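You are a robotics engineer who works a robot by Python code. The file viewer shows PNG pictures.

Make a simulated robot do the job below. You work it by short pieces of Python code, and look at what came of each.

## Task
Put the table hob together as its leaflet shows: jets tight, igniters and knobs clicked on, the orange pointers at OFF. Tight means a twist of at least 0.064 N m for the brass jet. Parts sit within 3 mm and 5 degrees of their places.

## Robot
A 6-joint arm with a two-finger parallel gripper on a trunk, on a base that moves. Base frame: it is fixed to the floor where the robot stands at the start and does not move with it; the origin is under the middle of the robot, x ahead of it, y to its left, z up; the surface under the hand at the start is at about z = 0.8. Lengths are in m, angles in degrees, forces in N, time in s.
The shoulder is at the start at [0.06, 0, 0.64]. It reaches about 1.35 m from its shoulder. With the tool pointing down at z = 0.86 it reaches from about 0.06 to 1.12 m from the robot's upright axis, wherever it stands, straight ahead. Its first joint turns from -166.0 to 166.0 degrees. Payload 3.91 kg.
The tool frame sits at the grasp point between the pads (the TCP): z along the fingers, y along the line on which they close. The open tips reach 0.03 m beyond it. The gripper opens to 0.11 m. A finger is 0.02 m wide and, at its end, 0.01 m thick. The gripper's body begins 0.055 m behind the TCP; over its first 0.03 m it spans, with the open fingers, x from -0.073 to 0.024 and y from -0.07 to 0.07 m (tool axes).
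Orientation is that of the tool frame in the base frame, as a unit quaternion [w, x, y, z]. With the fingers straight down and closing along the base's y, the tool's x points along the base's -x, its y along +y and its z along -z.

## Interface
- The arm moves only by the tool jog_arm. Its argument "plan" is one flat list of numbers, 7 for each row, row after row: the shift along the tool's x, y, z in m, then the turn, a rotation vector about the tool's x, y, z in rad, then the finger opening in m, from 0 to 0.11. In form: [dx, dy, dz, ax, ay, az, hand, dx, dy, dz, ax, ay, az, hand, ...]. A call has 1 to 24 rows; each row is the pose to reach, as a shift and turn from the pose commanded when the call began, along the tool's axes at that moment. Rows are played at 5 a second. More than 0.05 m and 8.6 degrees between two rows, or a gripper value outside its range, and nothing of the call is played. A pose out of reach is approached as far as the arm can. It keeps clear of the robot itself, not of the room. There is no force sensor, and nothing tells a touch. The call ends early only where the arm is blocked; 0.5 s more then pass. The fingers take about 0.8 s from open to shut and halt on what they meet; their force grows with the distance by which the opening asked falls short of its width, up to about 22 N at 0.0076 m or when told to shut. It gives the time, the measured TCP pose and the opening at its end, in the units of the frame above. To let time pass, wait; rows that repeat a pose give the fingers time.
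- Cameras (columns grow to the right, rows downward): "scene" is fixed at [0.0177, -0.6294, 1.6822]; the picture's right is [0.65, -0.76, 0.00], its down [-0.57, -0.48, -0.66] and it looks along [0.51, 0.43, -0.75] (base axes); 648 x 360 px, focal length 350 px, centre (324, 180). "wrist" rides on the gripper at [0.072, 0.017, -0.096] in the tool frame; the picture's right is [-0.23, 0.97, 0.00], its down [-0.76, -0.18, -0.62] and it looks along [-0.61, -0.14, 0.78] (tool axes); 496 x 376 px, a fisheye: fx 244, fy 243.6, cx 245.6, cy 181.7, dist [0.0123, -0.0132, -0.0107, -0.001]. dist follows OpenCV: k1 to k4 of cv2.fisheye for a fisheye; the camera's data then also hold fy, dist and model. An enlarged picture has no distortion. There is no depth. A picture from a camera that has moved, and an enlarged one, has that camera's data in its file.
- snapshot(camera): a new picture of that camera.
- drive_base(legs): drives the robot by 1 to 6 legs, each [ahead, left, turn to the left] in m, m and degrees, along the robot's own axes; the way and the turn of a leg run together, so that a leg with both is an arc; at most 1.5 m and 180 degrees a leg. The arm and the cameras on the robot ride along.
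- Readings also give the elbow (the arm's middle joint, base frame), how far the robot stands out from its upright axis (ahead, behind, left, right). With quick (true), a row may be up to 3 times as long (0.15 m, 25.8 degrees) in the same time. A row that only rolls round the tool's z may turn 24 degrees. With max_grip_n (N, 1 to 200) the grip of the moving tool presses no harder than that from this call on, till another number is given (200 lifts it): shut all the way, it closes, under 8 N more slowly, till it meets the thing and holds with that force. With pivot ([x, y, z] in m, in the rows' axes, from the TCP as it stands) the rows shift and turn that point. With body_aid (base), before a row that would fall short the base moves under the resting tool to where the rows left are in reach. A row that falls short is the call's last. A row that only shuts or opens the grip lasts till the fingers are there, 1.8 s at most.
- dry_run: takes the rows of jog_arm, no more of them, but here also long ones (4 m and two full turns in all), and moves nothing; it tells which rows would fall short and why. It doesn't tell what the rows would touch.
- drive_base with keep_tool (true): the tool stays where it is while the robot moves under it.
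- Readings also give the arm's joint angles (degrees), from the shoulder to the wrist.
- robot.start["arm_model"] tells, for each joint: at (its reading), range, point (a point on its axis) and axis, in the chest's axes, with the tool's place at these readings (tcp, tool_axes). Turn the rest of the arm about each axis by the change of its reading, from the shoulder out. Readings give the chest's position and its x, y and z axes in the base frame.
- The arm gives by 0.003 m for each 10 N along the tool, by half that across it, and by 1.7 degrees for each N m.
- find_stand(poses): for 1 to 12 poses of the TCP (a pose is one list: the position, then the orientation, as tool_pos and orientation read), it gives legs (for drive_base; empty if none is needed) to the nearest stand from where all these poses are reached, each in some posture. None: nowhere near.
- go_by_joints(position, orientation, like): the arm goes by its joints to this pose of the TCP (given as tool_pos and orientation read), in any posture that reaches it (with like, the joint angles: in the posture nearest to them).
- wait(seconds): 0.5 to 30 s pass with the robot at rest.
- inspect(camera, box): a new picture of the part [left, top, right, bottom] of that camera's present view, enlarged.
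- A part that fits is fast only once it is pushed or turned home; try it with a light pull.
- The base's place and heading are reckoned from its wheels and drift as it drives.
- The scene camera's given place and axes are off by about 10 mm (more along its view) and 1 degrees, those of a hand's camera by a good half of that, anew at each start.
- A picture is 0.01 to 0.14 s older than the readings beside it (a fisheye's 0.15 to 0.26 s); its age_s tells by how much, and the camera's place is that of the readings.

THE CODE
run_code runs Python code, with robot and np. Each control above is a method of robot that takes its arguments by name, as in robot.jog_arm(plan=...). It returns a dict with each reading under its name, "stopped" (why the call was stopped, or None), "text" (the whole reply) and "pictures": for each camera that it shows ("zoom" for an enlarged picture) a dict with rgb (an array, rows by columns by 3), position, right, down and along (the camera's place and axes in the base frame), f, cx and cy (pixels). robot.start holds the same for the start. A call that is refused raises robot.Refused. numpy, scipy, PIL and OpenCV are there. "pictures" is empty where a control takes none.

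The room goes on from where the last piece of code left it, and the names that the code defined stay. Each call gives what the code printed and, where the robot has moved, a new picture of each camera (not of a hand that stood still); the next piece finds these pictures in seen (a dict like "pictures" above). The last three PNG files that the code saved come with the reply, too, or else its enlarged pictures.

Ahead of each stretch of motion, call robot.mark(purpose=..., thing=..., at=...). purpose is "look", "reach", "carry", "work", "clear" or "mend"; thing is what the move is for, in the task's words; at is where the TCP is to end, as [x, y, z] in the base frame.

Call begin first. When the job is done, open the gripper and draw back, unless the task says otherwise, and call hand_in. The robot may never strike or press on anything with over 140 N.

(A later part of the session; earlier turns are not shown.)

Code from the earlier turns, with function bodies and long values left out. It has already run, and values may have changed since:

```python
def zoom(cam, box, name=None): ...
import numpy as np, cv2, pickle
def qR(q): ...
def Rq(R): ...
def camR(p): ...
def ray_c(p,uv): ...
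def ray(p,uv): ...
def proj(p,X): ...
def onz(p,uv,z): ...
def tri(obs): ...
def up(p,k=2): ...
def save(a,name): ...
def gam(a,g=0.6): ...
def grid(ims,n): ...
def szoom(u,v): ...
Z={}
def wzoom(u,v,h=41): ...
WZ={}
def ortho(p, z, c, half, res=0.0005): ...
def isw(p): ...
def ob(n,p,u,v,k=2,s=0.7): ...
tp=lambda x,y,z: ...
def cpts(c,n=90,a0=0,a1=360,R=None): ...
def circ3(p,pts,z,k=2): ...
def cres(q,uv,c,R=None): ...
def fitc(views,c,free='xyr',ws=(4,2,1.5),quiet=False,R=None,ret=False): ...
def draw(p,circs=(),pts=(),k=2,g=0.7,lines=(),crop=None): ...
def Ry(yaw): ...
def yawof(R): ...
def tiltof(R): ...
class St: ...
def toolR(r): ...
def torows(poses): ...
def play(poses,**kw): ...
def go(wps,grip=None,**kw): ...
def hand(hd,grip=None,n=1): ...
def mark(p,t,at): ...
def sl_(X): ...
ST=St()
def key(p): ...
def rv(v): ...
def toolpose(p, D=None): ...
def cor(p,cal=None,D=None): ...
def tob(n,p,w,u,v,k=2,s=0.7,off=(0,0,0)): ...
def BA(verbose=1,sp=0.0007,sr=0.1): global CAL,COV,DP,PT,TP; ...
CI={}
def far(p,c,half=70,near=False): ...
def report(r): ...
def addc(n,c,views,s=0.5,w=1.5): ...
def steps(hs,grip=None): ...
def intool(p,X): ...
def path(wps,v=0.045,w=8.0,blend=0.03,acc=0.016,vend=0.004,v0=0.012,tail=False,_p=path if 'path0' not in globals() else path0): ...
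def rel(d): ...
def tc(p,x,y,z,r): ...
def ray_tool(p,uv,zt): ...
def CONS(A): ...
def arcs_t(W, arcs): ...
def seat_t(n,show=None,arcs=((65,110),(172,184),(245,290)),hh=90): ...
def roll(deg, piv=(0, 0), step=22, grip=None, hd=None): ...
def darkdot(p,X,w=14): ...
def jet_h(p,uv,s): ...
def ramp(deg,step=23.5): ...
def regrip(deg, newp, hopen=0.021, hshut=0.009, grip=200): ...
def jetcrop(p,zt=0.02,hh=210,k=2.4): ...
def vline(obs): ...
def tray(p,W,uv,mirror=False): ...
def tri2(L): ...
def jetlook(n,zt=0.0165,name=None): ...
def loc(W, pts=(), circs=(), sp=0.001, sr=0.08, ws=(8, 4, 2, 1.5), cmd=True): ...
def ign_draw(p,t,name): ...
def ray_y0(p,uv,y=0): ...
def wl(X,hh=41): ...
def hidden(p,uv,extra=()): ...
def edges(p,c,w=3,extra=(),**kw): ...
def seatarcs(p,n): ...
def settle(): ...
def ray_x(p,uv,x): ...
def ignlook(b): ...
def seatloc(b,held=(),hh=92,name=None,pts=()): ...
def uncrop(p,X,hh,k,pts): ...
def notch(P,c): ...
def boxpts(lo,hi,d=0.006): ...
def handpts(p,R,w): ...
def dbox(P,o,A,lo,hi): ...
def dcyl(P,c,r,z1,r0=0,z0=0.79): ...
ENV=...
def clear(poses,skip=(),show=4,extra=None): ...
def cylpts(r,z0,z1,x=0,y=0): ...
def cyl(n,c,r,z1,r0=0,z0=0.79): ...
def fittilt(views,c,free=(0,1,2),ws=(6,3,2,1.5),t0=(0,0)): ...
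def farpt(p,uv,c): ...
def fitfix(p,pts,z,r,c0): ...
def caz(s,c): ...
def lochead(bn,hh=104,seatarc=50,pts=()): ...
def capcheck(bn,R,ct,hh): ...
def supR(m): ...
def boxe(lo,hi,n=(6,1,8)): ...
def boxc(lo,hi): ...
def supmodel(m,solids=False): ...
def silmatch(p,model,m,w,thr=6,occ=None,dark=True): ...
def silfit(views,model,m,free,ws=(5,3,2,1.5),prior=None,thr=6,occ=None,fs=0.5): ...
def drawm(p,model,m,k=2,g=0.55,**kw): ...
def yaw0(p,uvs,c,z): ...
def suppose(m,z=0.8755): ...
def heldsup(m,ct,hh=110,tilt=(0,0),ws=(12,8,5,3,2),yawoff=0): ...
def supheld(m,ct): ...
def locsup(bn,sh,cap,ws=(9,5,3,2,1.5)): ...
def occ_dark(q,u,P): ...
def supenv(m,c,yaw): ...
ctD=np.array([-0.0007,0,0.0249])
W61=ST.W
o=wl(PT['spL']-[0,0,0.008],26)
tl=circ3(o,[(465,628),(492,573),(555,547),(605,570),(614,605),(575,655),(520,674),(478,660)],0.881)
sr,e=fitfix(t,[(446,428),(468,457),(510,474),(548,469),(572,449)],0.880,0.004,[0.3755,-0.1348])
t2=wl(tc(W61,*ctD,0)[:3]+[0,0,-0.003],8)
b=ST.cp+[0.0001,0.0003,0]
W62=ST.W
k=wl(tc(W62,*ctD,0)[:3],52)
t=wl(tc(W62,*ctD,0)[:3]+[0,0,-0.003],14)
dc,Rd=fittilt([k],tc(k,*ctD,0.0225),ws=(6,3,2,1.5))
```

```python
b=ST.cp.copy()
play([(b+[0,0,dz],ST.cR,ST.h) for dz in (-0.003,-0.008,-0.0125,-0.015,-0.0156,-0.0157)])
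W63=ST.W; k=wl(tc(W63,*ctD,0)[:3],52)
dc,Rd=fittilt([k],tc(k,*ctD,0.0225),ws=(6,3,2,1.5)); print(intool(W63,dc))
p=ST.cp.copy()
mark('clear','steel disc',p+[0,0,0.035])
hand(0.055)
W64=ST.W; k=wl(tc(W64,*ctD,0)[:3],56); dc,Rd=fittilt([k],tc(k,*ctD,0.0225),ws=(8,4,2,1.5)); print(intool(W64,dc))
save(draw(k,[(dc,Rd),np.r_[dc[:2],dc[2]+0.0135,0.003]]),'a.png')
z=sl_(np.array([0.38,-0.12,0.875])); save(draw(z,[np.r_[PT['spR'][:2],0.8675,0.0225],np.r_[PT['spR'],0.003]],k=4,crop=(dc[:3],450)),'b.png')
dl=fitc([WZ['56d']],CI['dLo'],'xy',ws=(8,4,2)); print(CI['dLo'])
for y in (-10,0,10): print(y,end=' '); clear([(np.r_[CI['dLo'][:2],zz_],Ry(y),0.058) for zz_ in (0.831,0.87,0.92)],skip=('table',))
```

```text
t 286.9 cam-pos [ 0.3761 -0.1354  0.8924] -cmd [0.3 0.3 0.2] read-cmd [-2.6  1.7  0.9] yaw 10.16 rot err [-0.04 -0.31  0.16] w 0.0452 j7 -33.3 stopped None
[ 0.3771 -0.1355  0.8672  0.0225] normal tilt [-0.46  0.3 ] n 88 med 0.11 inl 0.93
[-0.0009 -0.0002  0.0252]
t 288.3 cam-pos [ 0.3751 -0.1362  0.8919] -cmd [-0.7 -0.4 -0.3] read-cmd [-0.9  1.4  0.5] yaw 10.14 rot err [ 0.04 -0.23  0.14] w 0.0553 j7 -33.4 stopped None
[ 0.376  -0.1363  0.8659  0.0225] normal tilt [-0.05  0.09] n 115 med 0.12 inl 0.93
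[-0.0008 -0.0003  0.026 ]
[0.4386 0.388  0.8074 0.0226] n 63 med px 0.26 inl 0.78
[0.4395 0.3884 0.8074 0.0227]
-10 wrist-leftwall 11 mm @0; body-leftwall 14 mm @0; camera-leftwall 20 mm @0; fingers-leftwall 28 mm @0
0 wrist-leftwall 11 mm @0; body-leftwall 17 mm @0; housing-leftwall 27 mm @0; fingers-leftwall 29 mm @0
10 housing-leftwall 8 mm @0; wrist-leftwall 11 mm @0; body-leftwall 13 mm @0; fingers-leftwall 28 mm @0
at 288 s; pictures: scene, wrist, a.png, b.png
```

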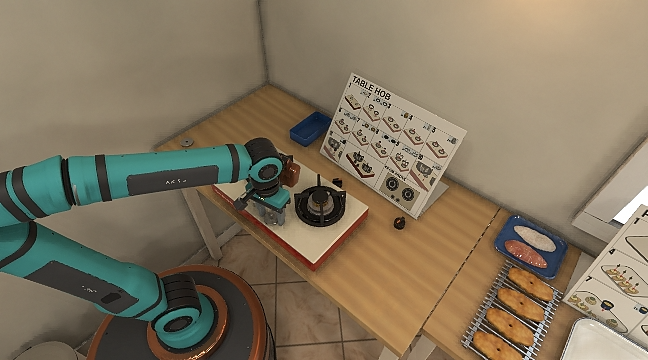

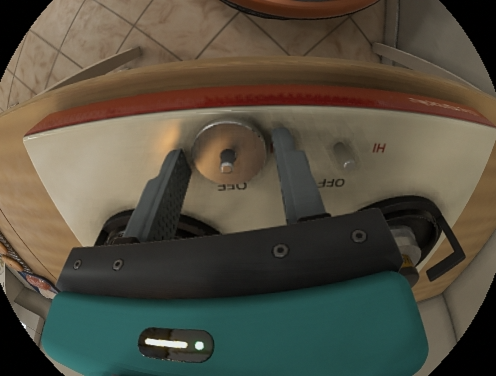

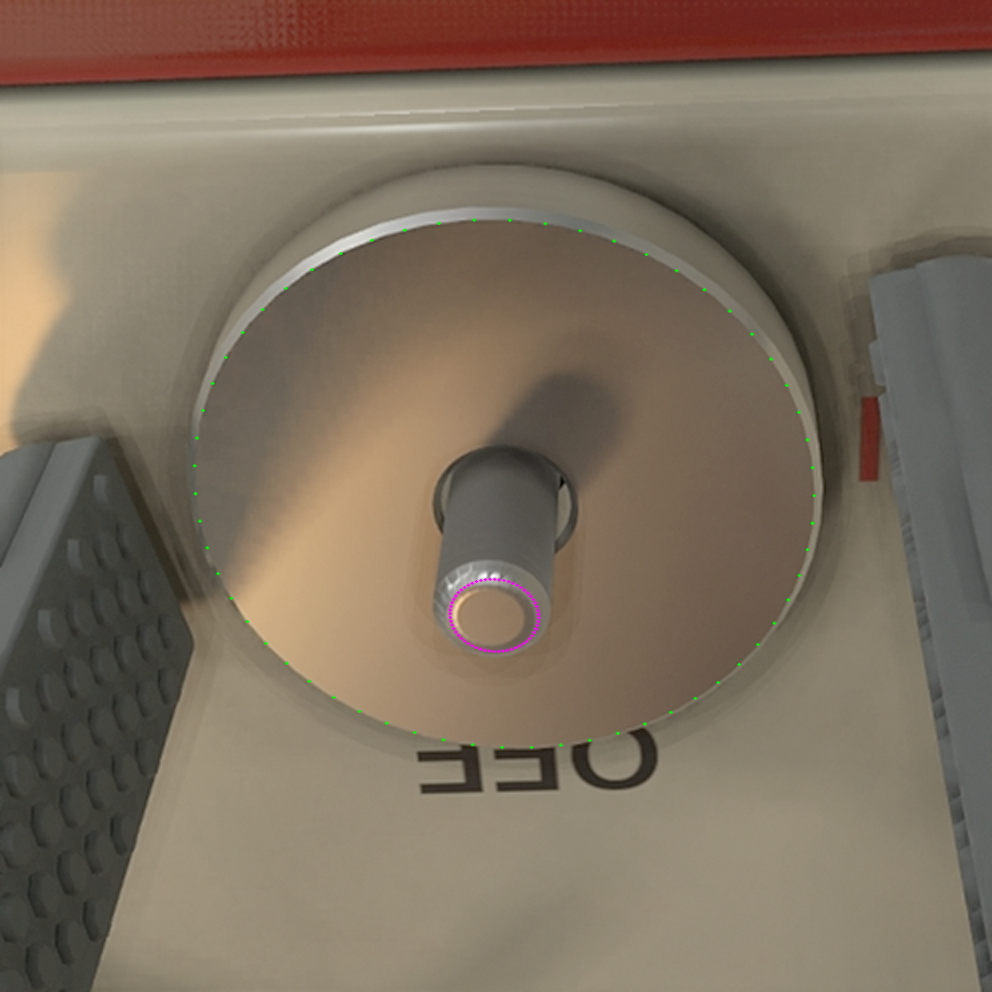

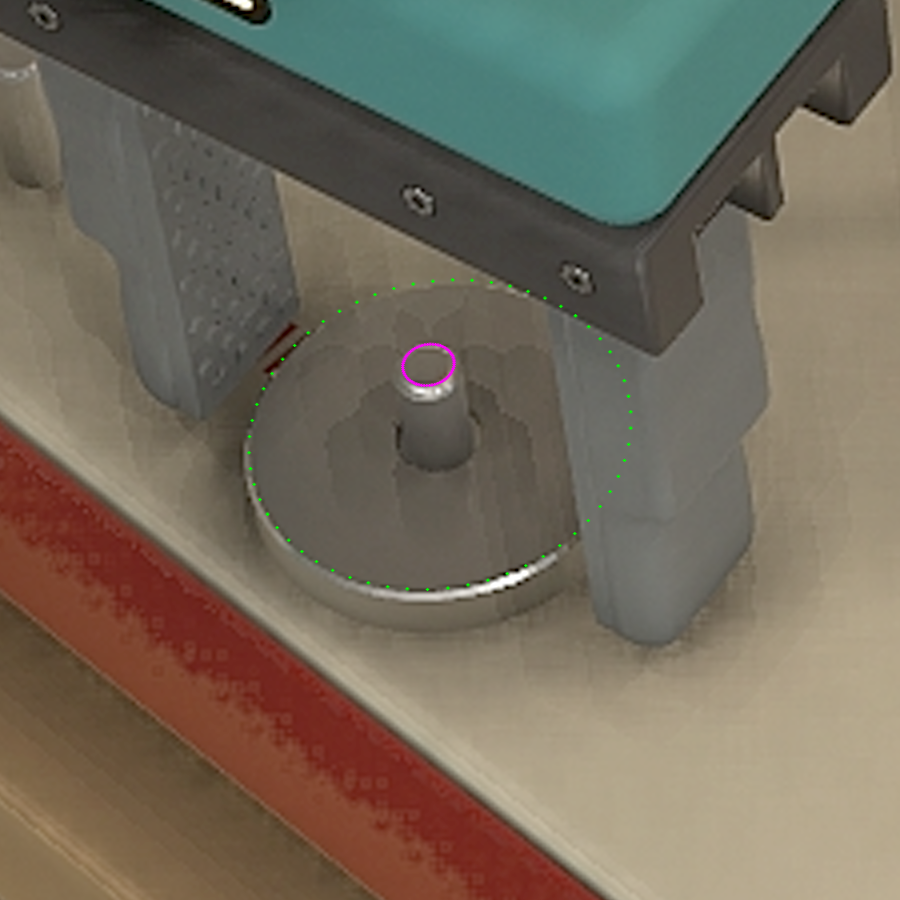

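```python
cyl('discR',np.array([0.3763,-0.1347]),0.023,0.8675)
WZ['64sp']=wl(PT['spL']-[0,0,0.008],30)
g=np.array([0.4392,0.3883-0.003,0.8308])
mark('reach','steel disc',g)
ps=path([(p+[0,0,0.042],None,0.055),([0.385,0.10,0.94],0,0.062),([0.435,0.372,0.90],-2,0.062),(g+[0,0,0.03],-2,0.062,0.03),(g,-2,0.062,0.013)],v=0.047,blend=0.03,tail=True)
print(len(ps)); m=clear([(a,b,0.062) for a,b,_ in ps[2:]],skip=('table',),show=5)
assert m>0.011
play(ps); settle()
W65=ST.W; k=wl(PT['discL'],54)
cc=fitc([k],CI['dLo']-[0,0,0,0.0002],'xyz',ws=(12,6,3,1.5)); print(intool(W65,cc))
save(draw(k,[cc]),'a.png'); save(draw(sl_(ST.cp+[0,0.02,0.15])),'b.png')
Z['sp65']=sl_(np.array([0.385,-0.10,0.87])); Z['kA65']=sl_(np.array([0.635,-0.4065,0.815])); Z['kB65']=sl_(np.array([0.64,-0.165,0.815]))
```

```text
19
wrist-leftwall 14 mm @14; body-leftwall 19 mm @14; fingers-spL 26 mm @1; fingers-spR 27 mm @0; fingers-leftwall 30 mm @14
t 293.0 cam-pos [0.4384 0.3853 0.831 ] -cmd [-0.8  0.   0.2] read-cmd [-0.8  0.3 -0.1] yaw -1.98 rot err [-0.12 -0.26  0.02] w 0.062 j7 47.9 stopped None
t 293.5 cam-pos [0.4384 0.3853 0.831 ] -cmd [-0.8  0.   0.2] read-cmd [-0.8  0.2 -0.1] yaw -1.98 rot err [-0.12 -0.26  0.02] w 0.062 j7 47.9 stopped None
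[0.4365 0.3891 0.8092 0.0225] n 115 med px 0.17 inl 0.97
[0.0021 0.0037 0.0217]
at 293 s; pictures: scene, wrist, a.png, b.png
```

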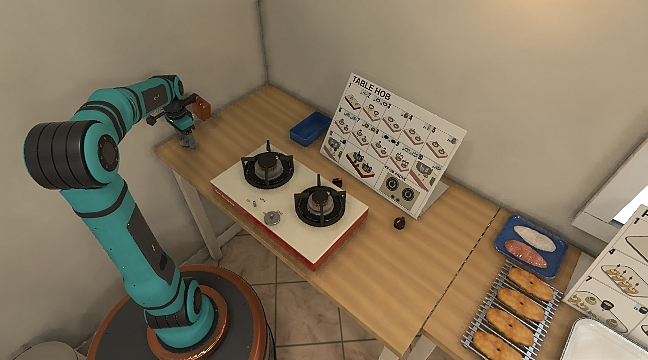

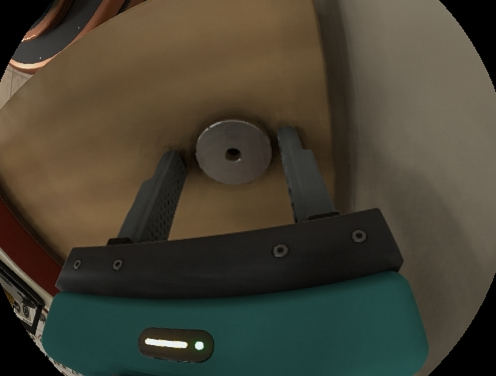

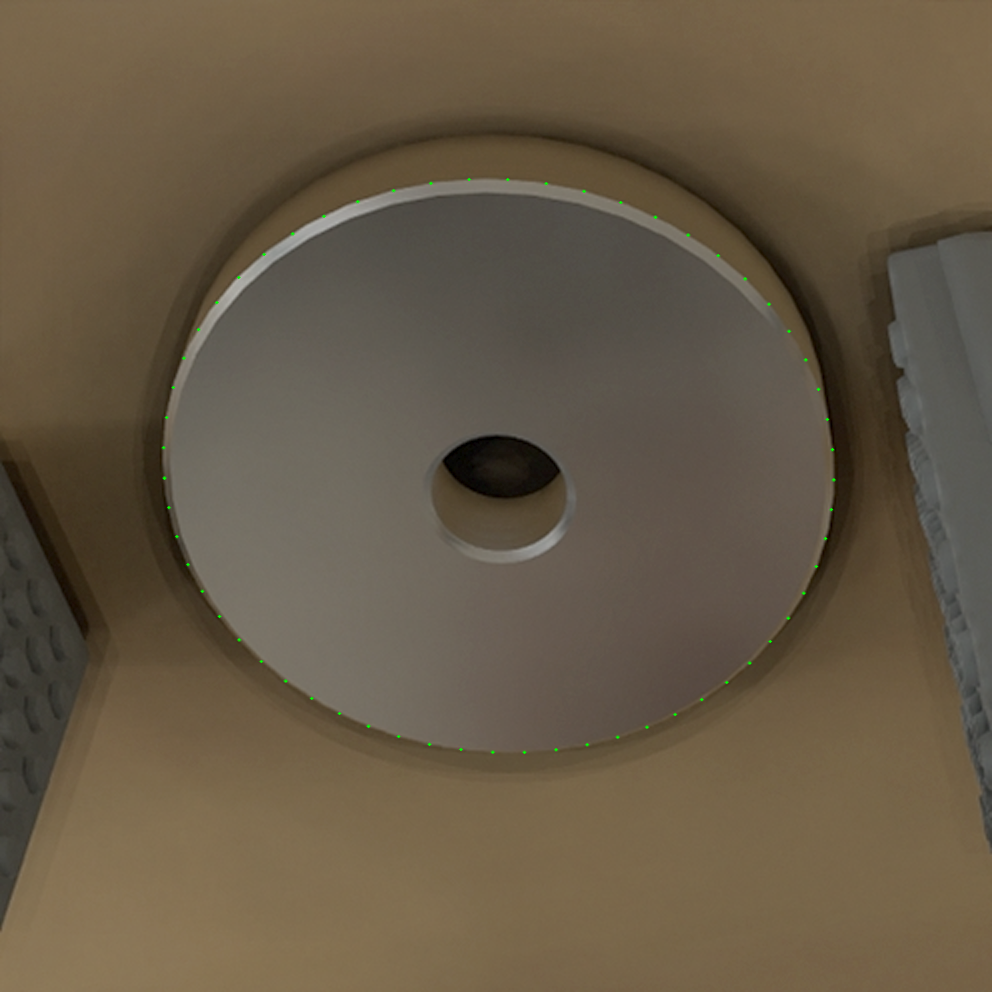

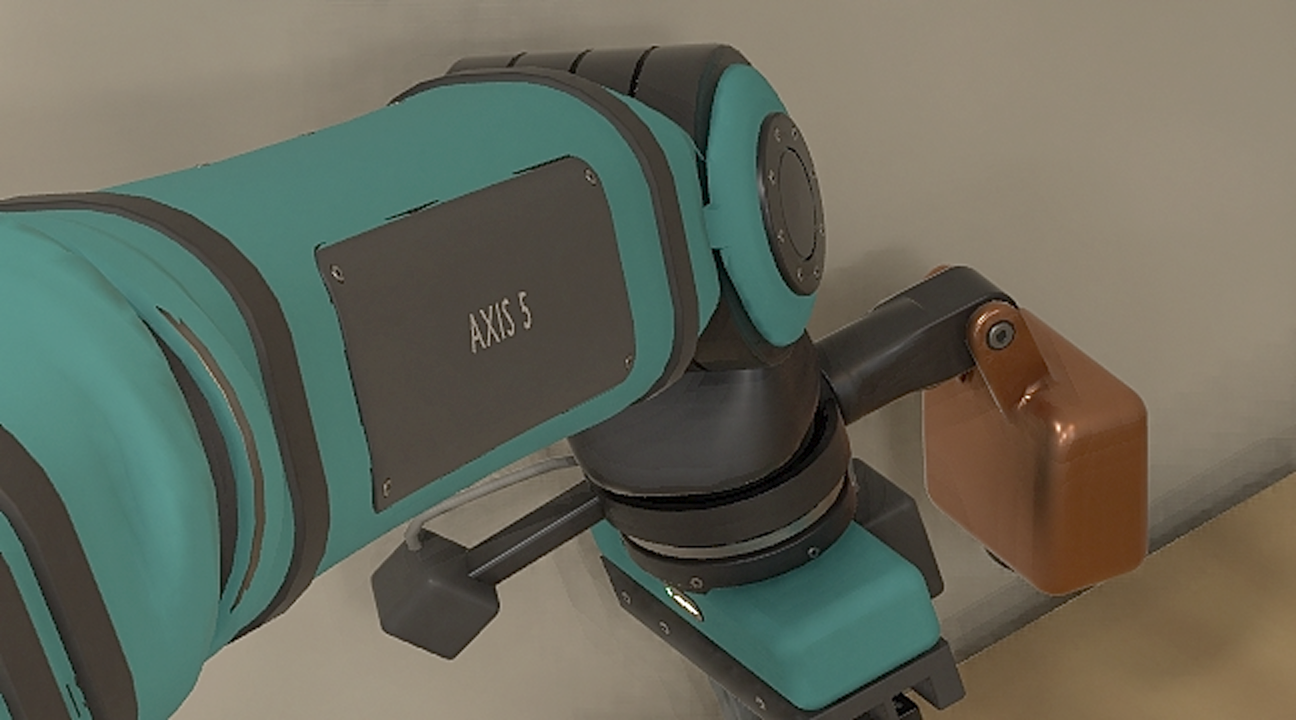

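```python
p=ST.cp.copy()
play([(p,ST.cR,0.052),(p,ST.cR,0.0412)]); print(ST.w)
tgt=np.array([0.3773,-0.0632,0.9153])
mark('carry','steel disc',[tgt[0],tgt[1],0.892])
ps=path([(p+[0,-0.004,0.06],None,None),([0.405,0.22,0.935],0,None),([0.379,0.0,0.95],10,None),(tgt+[0,0.002,0.025],10,None),(tgt,10,None,0.011)],v=0.047,blend=0.035,tail=True)
print(len(ps)); m=clear([(a,b,0.046) for a,b,_ in ps[:-3]],skip=('table',),extra=cylpts(0.023,0.024,0.032),show=4)
assert m>0.01
play(ps); settle()
ctD=np.array([0.0005,0,0.024])
W66=ST.W; k=wl(tc(W66,*ctD,0)[:3],52); t=wl(tc(W66,*ctD,0)[:3]+[0,0,-0.003],14); o=wl(PT['spR']-[0,0,0.010],36)
dc=fitc([k],tc(k,*ctD,0.0225),'xyz',ws=(5,3,2,1.5)); print(intool(W66,dc))
hc=fitc([t],np.r_[dc[:3],0.0053],'xyr',ws=(3,2,1.5))
save(draw(k,[dc]),'a.png'); save(draw(t,[hc,np.r_[dc[:2],dc[2]-0.0075,0.0047],np.r_[dc[:2],0.881,0.003]],g=0.55),'b.png'); save(draw(o,[np.r_[PT['spR'],0.003],np.r_[PT['spR'][:2],0.8675,0.0225]]),'c.png')
```

```text
t 294.6 cam-pos [0.4386 0.3853 0.8309] -cmd [-0.6 -0.   0.1] read-cmd [-1.1  0.  -0.4] yaw -1.98 rot err [0.09 0.1  0.02] w 0.0442 j7 47.5 stopped None
0.0442
17
wrist-leftwall 15 mm @0; held-spL 21 mm @13; body-leftwall 21 mm @0; fingers-spL 28 mm @13
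t 299.2 cam-pos [ 0.3776 -0.0627  0.9158] -cmd [0.3 0.5 0.5] read-cmd [-0.4  1.8 -0.6] yaw 10.34 rot err [-0.27 -0.03  0.34] w 0.0442 j7 -21.0 stopped None
t 299.7 cam-pos [ 0.3776 -0.0627  0.9158] -cmd [0.3 0.5 0.5] read-cmd [-0.4  1.8 -0.6] yaw 10.33 rot err [-0.25 -0.04  0.33] w 0.0442 j7 -21.0 stopped None
[ 0.3775 -0.0631  0.8916  0.0225] n 85 med px 0.19 inl 0.94
[ 0.0002 -0.0002  0.0242]
[ 0.3775 -0.0631  0.8916  0.0053] n 107 med px 0.13 inl 1.00
at 300 s; pictures: scene, wrist, a.png, b.png, c.png
```

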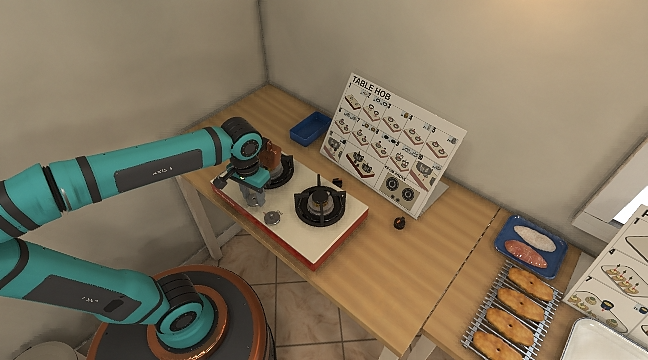

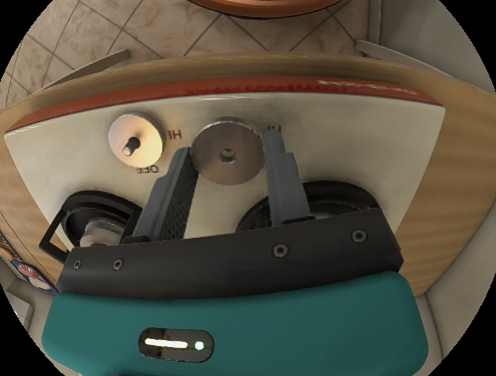

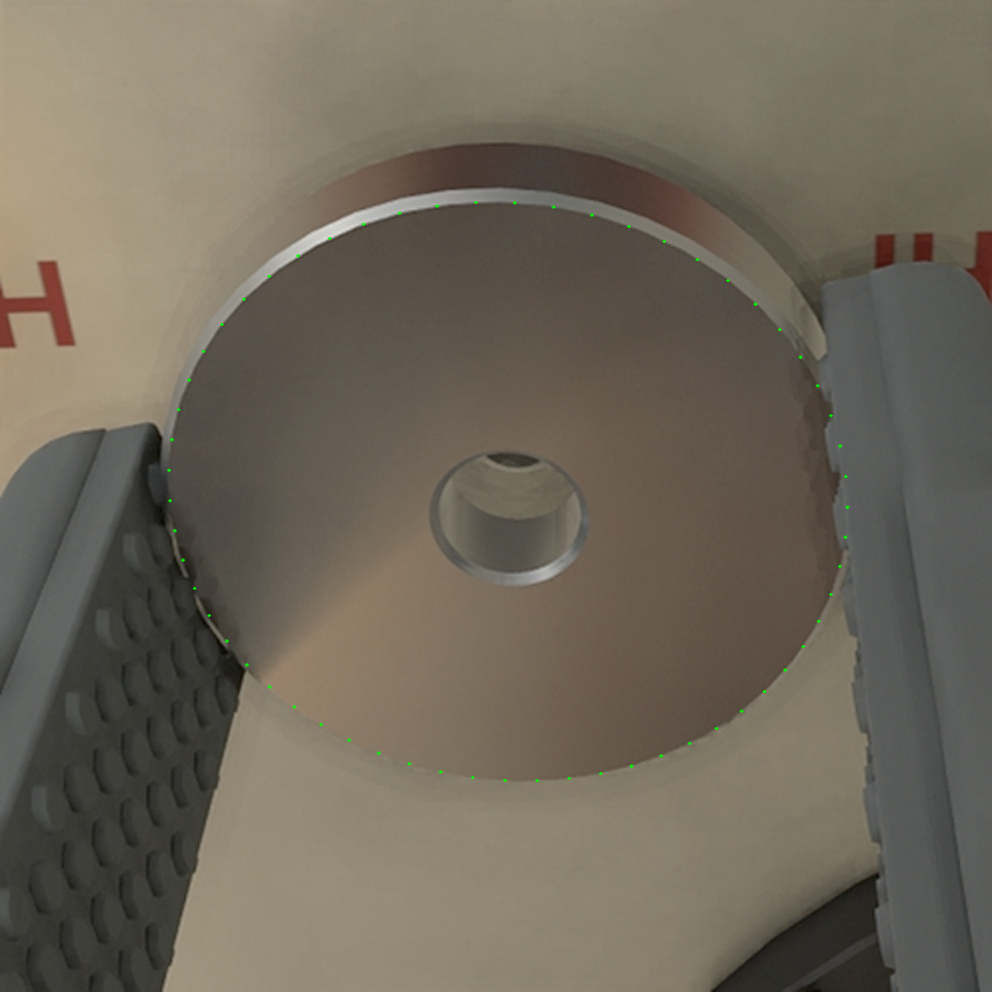

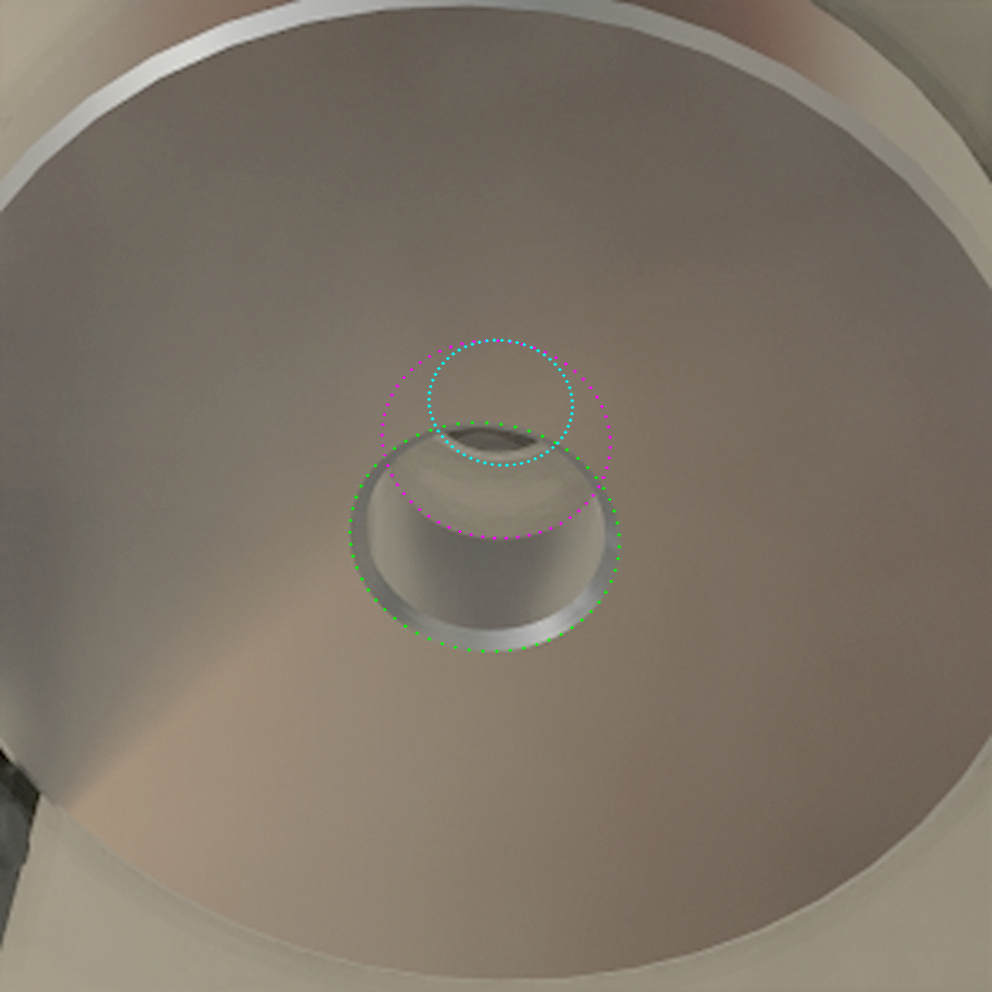

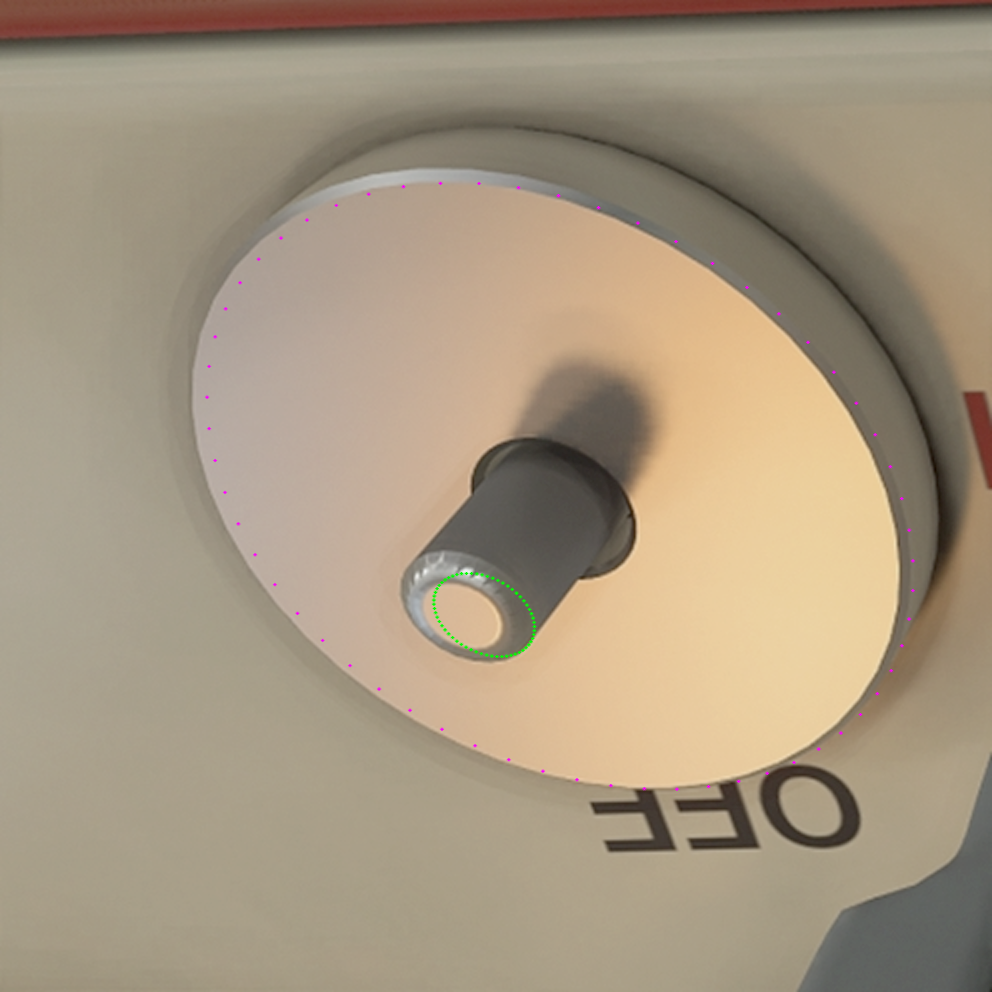

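```python
dr=fitc([o],[0.3763,-0.1357,0.8675,0.0225],'xyz',ws=(8,4,2,1.5))
zt=dr[2]+0.0135
st=onz(cor(o),np.array([[464,616]])/2,zt)[0]; print('spR top',st)
sl2,e=fitfix(t,[(450,435),(470,447),(497,451),(520,448),(537,440)],zt,0.003,dc); print('spL',sl2,e,'minus disc',(sl2-dc)[:2]*1000,'gap',dc[2]-0.008-zt, 'spL-spR',(sl2[:2]-st[:2]))
```

```text
[ 0.3763 -0.1355  0.8673  0.0225] n 120 med px 0.09 inl 1.00
spR top [ 0.3764 -0.1358  0.8808]
spL [ 0.3769 -0.0633  0.8808  0.003 ] [-0.03  0.03 -0.    0.01 -0.02] minus disc [-0.5862 -0.2319] gap 0.0027606050283397465 spL-spR [0.0005 0.0725]
at 300 s; pictures: none, as the robot has not moved
```

```python
b=ST.cp+[-0.0006,-0.0003,0]
play([(b+[0,0,dz],ST.cR,ST.h) for dz in (-0.0006,-0.002,-0.004,-0.006,-0.0068,-0.007)])
ctD=np.array([0.0002,-0.0001,0.0242])
W67=ST.W; k=wl(tc(W67,*ctD,0)[:3],52); t=wl(tc(W67,*ctD,0)[:3]+[0,0,-0.003],14)
dc,Rd=fittilt([k],tc(k,*ctD,0.0225),ws=(6,3,2,1.5)); print(intool(W67,dc))
save(draw(t,[np.r_[dc[:3],0.0053],np.r_[dc[:2],dc[2]-0.004,0.003]]),'b.png')
```

```text
t 301.1 cam-pos [ 0.3767 -0.0634  0.9085] -cmd [0.  0.1 0.2] read-cmd [-0.4 -0.1 -0.2] yaw 10.25 rot err [-0.29 -0.02  0.25] w 0.0442 j7 -21.2 stopped None
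[ 0.3765 -0.0638  0.8844  0.0225] normal tilt [0.25 0.53] n 86 med 0.12 inl 0.99
[ 0.0003 -0.0002  0.0241]
at 301 s; pictures: scene, wrist, b.png
```

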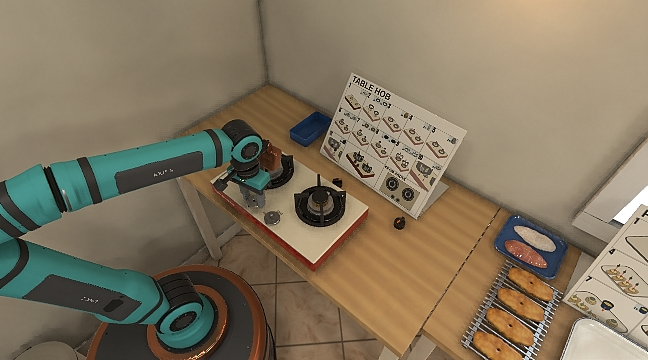

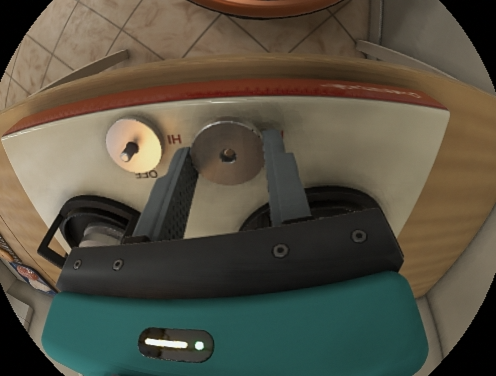

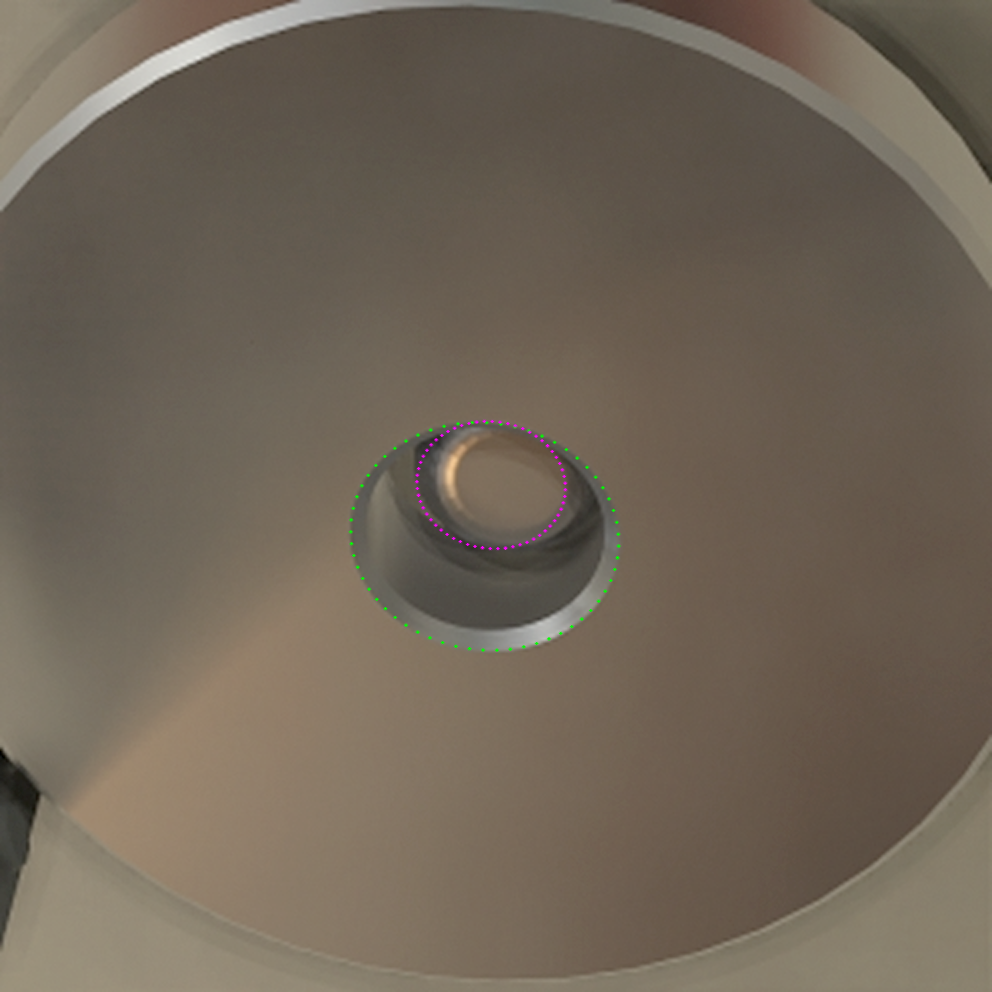

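```python
b=ST.cp+[-0.0001,0.0005,0]
play([(b+[0,0,dz],ST.cR,ST.h) for dz in (-0.002,-0.007,-0.012,-0.0155,-0.0164,-0.0166)])
p=ST.cp.copy()
mark('clear','steel disc',p+[0,0,0.035])
hand(0.055)
W68=ST.W; k=wl(tc(W68,*ctD,0)[:3],56); dc,Rd=fittilt([k],tc(k,*ctD,0.0225),ws=(8,4,2,1.5)); print(intool(W68,dc))
cyl('discL',np.array([0.3768,-0.0625]),0.023,0.8675)
save(draw(k,[(dc,Rd),np.r_[dc[:2],dc[2]+0.0135,0.003]]),'a.png')
kA=np.array([0.635,-0.4065,0.815]); kB=np.array([0.64,-0.165,0.815])
save(grid([draw(Z['kA65'],k=5,g=0.5,crop=(kA,250)),draw(Z['kB65'],k=5,g=0.5,crop=(kB,250)),draw(WZ['57kA'],k=1,g=0.5),draw(WZ['57kB'],k=1,g=0.5)],2),'b.png')
save(grid([draw(WZ['24kA'],k=1,g=0.5),draw(WZ['24kB'],k=1,g=0.5),draw(WZ['38kA'],k=1,g=0.5),draw(WZ['1k'],k=1,g=0.5)],2),'c.png')
```

```text
t 302.8 cam-pos [ 0.3761 -0.0627  0.8906] -cmd [-0.5  0.3 -1.1] read-cmd [-0.9  1.  -1. ] yaw 10.17 rot err [-0.14 -0.05  0.17] w 0.0442 j7 -21.1 stopped None
t 303.3 cam-pos [ 0.3745 -0.0618  0.8912] -cmd [-2.1  1.2 -0.5] read-cmd [-1.   2.1 -1.2] yaw 10.09 rot err [-0.13  0.01  0.09] w 0.055 j7 -21.1 stopped None
[ 0.3748 -0.0623  0.8668  0.0225] normal tilt [-0.1   0.17] n 116 med 0.12 inl 0.94
[-0.0002 -0.0005  0.0244]
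at 303 s; pictures: scene, wrist, a.png, b.png, c.png
```

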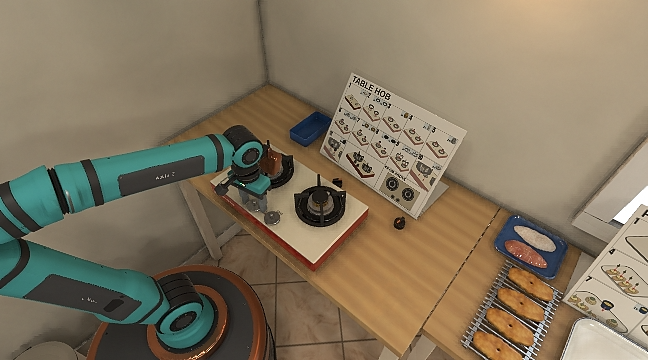

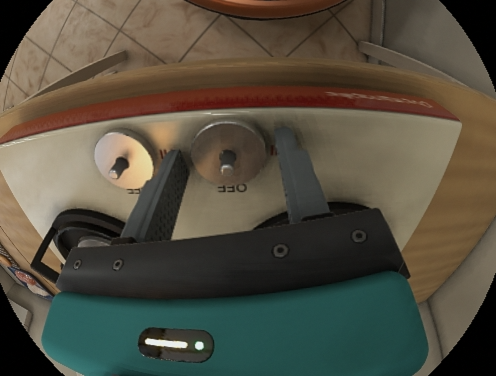

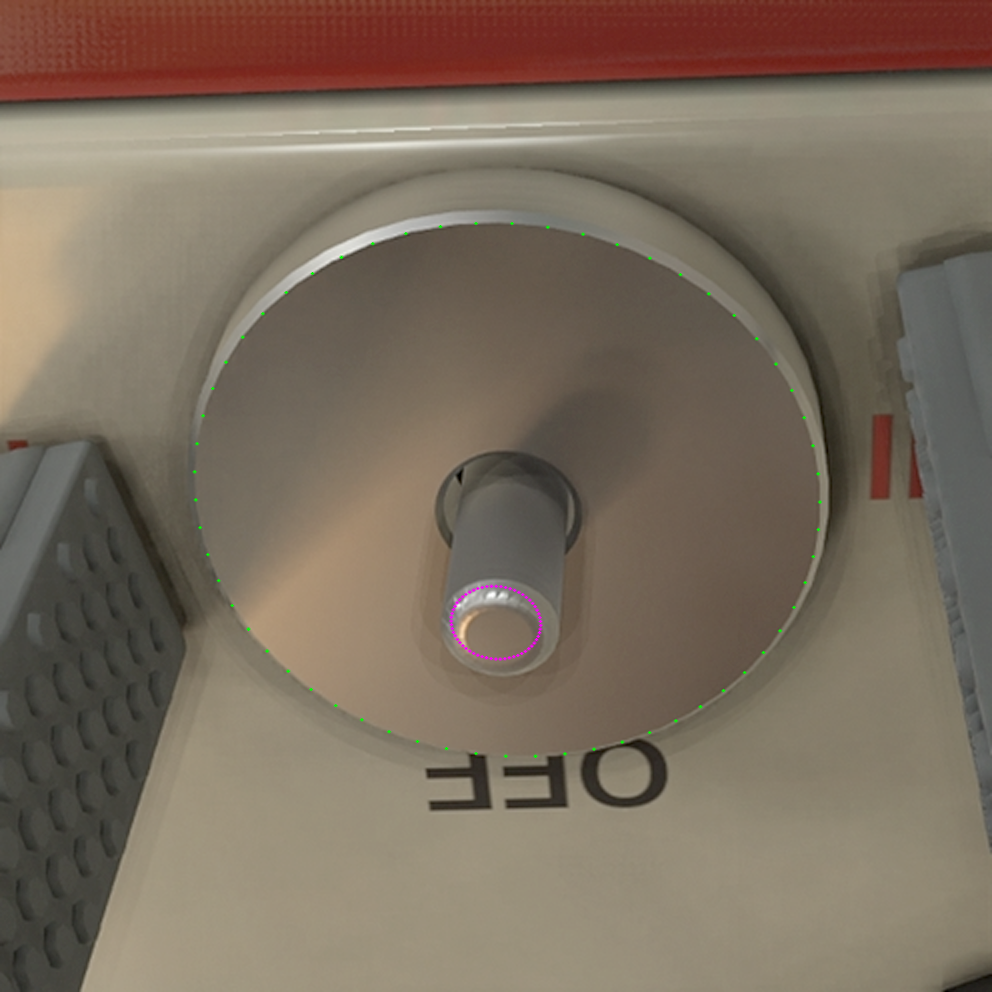

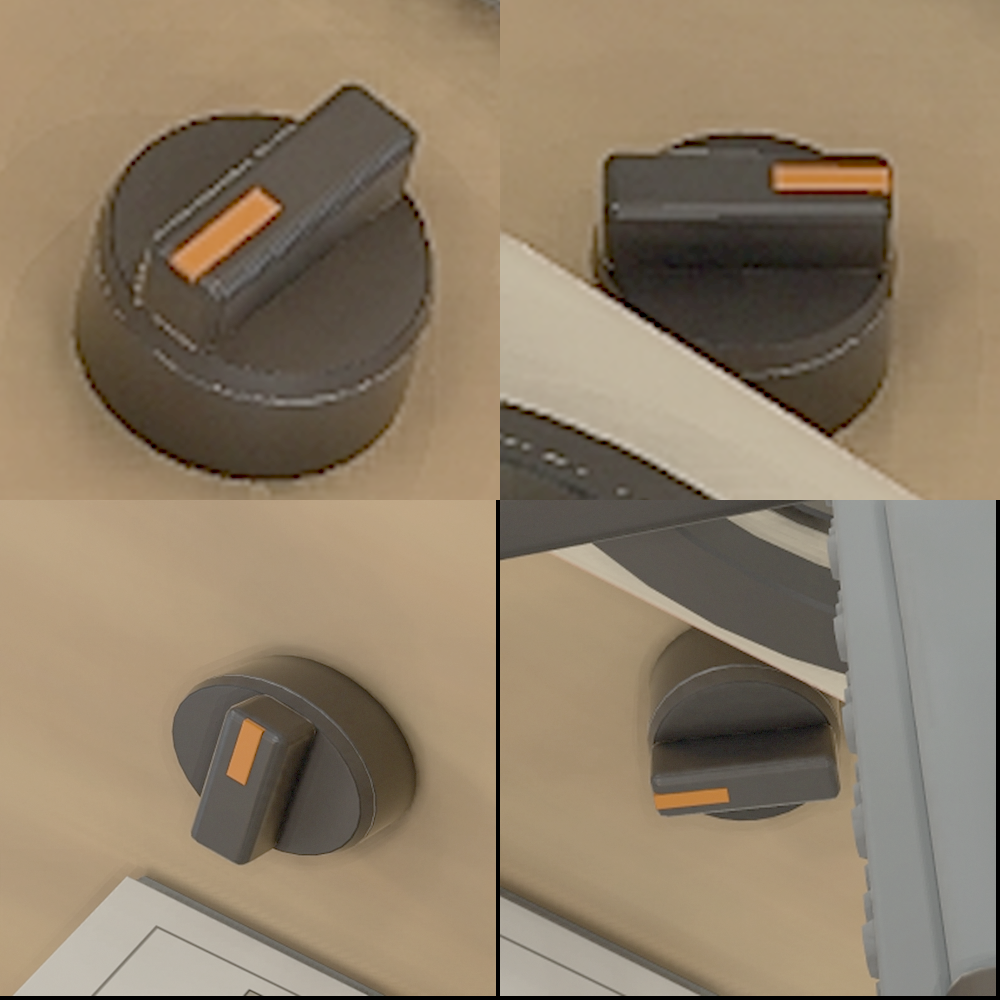

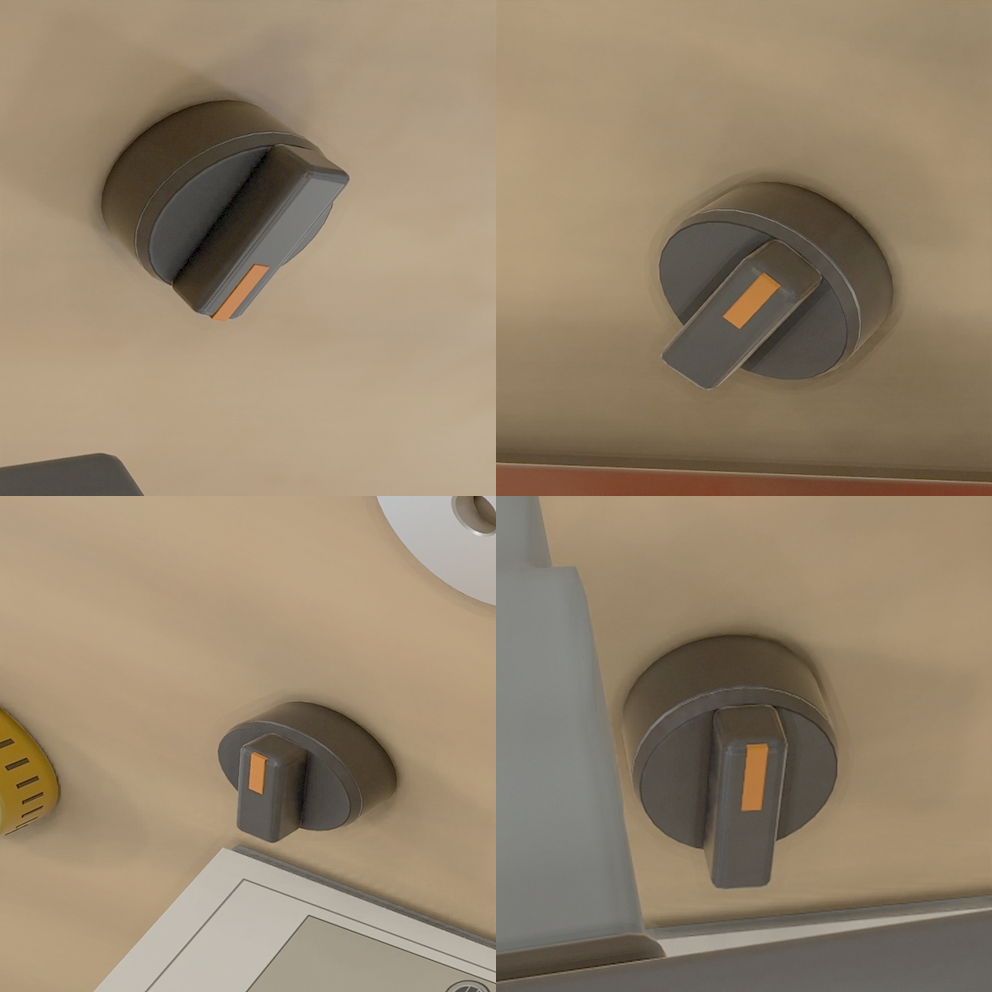

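```python
def knobmodel(m,solids=False):
    th=np.radians(np.arange(0,360,6)+3); cs_,sn=np.cos(th),np.sin(th); P=[];D=[];S=[]
    for r,z0,z1 in((m['R'],0.0003,m['h1']),(m['R2'],m['h1'],m['h2'])):
        for z in(z0,z1): P.append(np.c_[r*cs_,r*sn,0*th+z]); D.append(np.c_[-sn,cs_,0*th])
        S.append(np.vstack(P[-2:]))
    lo=np.array([-m['L']/2,-m['w']/2,m['h2']]); hi=np.array([m['L']/2,m['w']/2,m['H']])
    p,d=boxe(lo,hi,(8,4,3)); P.append(p); D.append(d); S.append(boxc(lo,hi))
    R=supR(m); t=np.array([m['x'],m['y'],m['z']]); P=np.vstack(P)@R.T+t; D=np.vstack(D)@R.T
    return (P,D,[s@R.T+t for s in S]) if solids else (P,D)
def pointer(p,z):
    a=p['rgb'].astype(float); M=((a[...,0]-a[...,2]>95)&(a[...,0]>1.45*a[...,1])).astype(np.uint8)
    return M
def pointerfit(p,X,z,show=False):
    M=pointer(p,z); n,lab,st,cen=cv2.connectedComponentsWithStats(M); u=proj(cor(p),X)[0]
    i=1+np.argmin([np.linalg.norm(cen[j]-u)+(1e3 if st[j,4]<15 else 0) for j in range(1,n)])
    yy,xx=np.where(lab==i); Q=onz(cor(p),np.c_[xx+.5,yy+.5],z)[:,:2]; c=Q.mean(0); w,V=np.linalg.eigh(np.cov((Q-c).T))
    return c,np.degrees(np.arctan2(V[1,1],V[0,1]))%180,np.sqrt(12*w)
for nm,X,vs in(('A',PT['knobA'],[Z['kA65'],WZ['57kA'],WZ['24kA'],WZ['38kA'],WZ['1k']]),('B',PT['knobB'],[Z['kB65'],WZ['57kB'],WZ['24kB']])):
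    for v in vs:
        try: print(nm,*pointerfit(v,X,0.8276))
        except Exception as e: print(nm,'fail',e)
kb=dict(z=0.7997,tx=0,ty=0,R=0.017,R2=0.0163,h1=0.014,h2=0.0165,L=0.032,w=0.0098,H=0.0273)
mA=dict(kb,x=0.6262+0.0095,y=-0.4065-0.001,yaw=np.radians(174)); mB=dict(kb,x=0.6453-0.006,y=-0.1717+0.0072,yaw=np.radians(-50))
mA=silfit([Z['kA65'],WZ['57kA'],WZ['24kA'],WZ['38kA']],knobmodel,mA,['x','y','yaw'],ws=(10,6,4),fs=2)
mA=silfit([Z['kA65'],WZ['57kA'],WZ['24kA'],WZ['38kA']],knobmodel,mA,['x','y','yaw','R','R2','h1','h2','L','w','H'],ws=(6,4,3),fs=1.5)
mB=silfit([Z['kB65'],WZ['57kB'],WZ['24kB']],knobmodel,{**mA,'x':mB['x'],'y':mB['y'],'yaw':mB['yaw']},['x','y','yaw'],ws=(10,6,4,3),fs=1.5)
save(grid([drawm(Z['kA65'],knobmodel,mA,k=5,crop=(kA,250)),drawm(Z['kB65'],knobmodel,mB,k=5,crop=(kB,250)),drawm(WZ['57kA'],knobmodel,mA,k=1),drawm(WZ['24kB'],knobmodel,mB,k=1)],2),'b.png')
```

```text
A [ 0.626  -0.4066] 170.82470200474245 [0.0028 0.0126]
A [ 0.6259 -0.4069] 170.86294232069474 [0.0029 0.0128]
A [ 0.6256 -0.4079] 171.12576738423928 [0.0027 0.0124]
A [ 0.6254 -0.4064] 170.702105341286 [0.0028 0.0128]
A [ 0.626  -0.4065] 171.20049572886725 [0.0027 0.0128]
B [ 0.645  -0.1719] 129.8495415375667 [0.0028 0.0118]
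B [ 0.6457 -0.1723] 129.63625936064153 [0.0028 0.0123]
B [ 0.6454 -0.1709] 129.6119157820101 [0.0028 0.0131]
{'x': 0.6354, 'y': -0.4083, 'yaw': 174.49} n [80, 60, 53, 65] med 0.80 inl 0.60
{'x': 0.6353, 'y': -0.4082, 'yaw': 171.54, 'R': 0.0169, 'R2': 0.0161, 'h1': 0.0142, 'h2': 0.0174, 'L': 0.0307, 'w': 0.0087, 'H': 0.027} n [80, 64, 46, 72] med 0.41 inl 0.74
{'x': 0.6394, 'y': -0.1639, 'yaw': -49.5} n [58, 12, 55] med 0.90 inl 0.56
at 303 s; pictures: b.png
```

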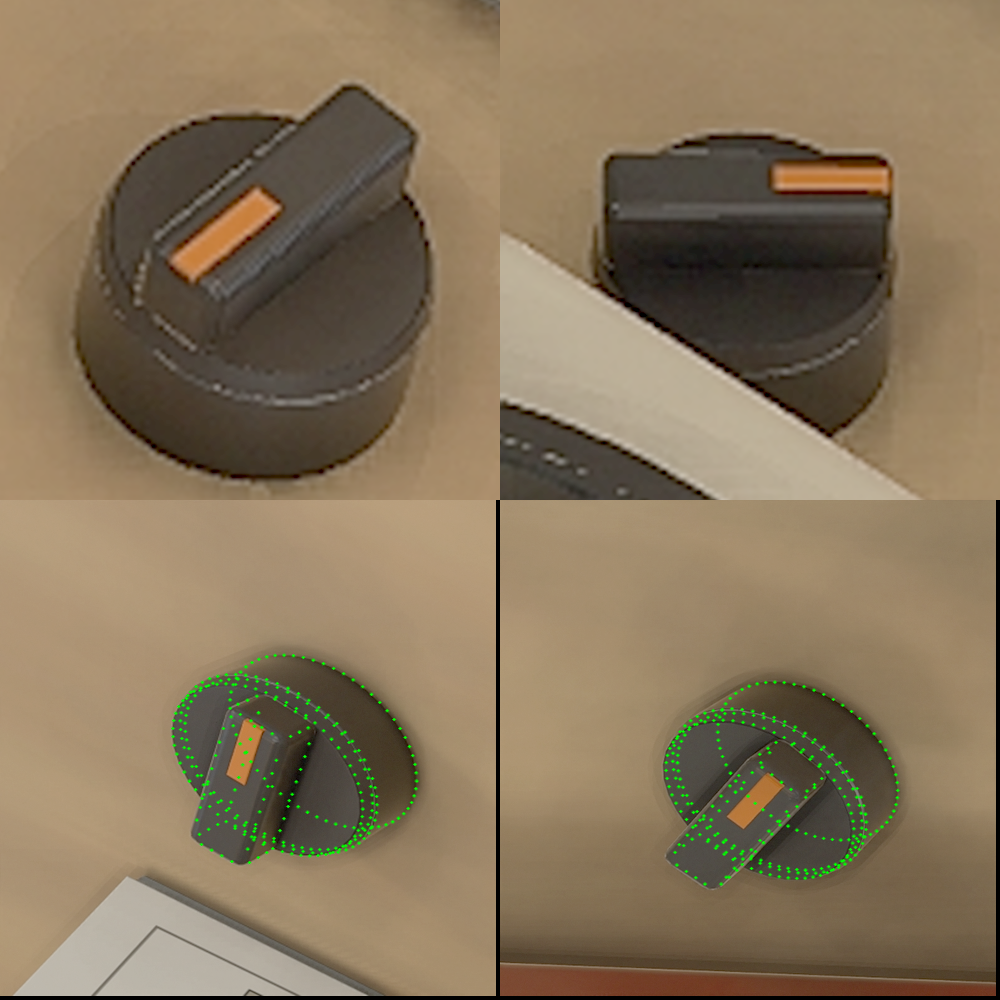

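```python
mA.update(yaw=np.radians(170.9),x=0.6353,y=-0.4081); mB.update(yaw=np.radians(-50.3),x=0.6393,y=-0.1643)
for y in (-110,-90,-80,-70,-60):
    print('B',y,end=' '); clear([(np.array([mB['x'],mB['y'],z]),Ry(y),0.048) for z in (0.8337,0.86,0.9,0.95)],skip=('table','knobB'))
for y in (-130,-110,-100,-90,-70):
    print('A',y,end=' '); clear([(np.array([mA['x'],mA['y'],z]),Ry(y),0.048) for z in (0.8337,0.86,0.9,0.95)],skip=('table','knobA'))
```

```text
B -110 housing-supS 1 mm @0; fingers-hob 4 mm @0; housing-ringR 13 mm @0; body-supS 21 mm @0
B -90 fingers-hob 5 mm @0; body-supS 23 mm @0; body-ringR 24 mm @0; housing-hob 27 mm @0
B -80 fingers-hob 4 mm @0; body-supS 23 mm @0; body-ringR 27 mm @0; fingers-leaflet 27 mm @0
B -70 fingers-hob 5 mm @0; housing-leaflet 16 mm @0; body-supS 20 mm @0; body-ringR 28 mm @0
B -60 housing-leaflet 4 mm @0; fingers-hob 6 mm @0; body-supS 23 mm @0; body-ringR 25 mm @0
A -130 fingers-leaflet 14 mm @0; camera-leaflet 24 mm @0; body-leaflet 29 mm @0; body-hob 45 mm @0
A -110 fingers-leaflet 12 mm @0; body-leaflet 28 mm @0; camera-leaflet 46 mm @0; body-hob 53 mm @0
A -100 fingers-leaflet 12 mm @0; body-leaflet 30 mm @0; body-hob 60 mm @0; camera-leaflet 60 mm @0
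A -90 fingers-leaflet 12 mm @0; body-leaflet 30 mm @0; housing-leaflet 53 mm @0; body-hob 69 mm @0
A -70 fingers-leaflet 12 mm @0; housing-leaflet 26 mm @0; body-leaflet 28 mm @0; flange-leaflet 65 mm @0
at 303 s; pictures: none, as the robot has not moved
```

```python
xs=np.arange(0.57,0.62,0.0002); dd=ENV['hob'](np.c_[xs,0*xs-0.164,0*xs+0.83]); xe=xs[np.argmax(dd>0)]; print('env back edge',xe)
L=[[xe+0.0122*(y+0.164),y,0.8595] for y in (-0.25,-0.2,-0.15,-0.1)]; Lb=[[a,b,0.7997] for a,b,_ in L]
save(grid([draw(Z['kB65'],k=3,lines=[L],crop=(kB,250)),draw(WZ['24kB'],k=1,lines=[L,Lb])],2),'a.png')
g=np.array([mB['x']+0.0015,mB['y']+0.0003,0.8337]); p=ST.cp.copy()
ps=path([(p+[0,0,0.05],None,0.055),([0.42,-0.085,0.975],-8,0.046),([0.60,-0.155,0.985],-72,0.046),(g+[0,0,0.11],-78,0.046),(g+[0,0,0.03],-78,0.046),(g,-78,0.046,0.013)],v=0.045,w=8.2,blend=0.03,tail=True)
print(len(ps)); m=clear([(a,b,max(c,0.046)) for a,b,c in ps[2:]],skip=('table','knobB'),show=6)
```

```text
env back edge 0.5929999999999974
20
fingers-hob 7 mm @14; body-supS 24 mm @15; fingers-supL 24 mm @1; housing-leaflet 26 mm @17; fingers-leaflet 27 mm @17; body-ringR 28 mm @17
at 303 s; pictures: a.png
```

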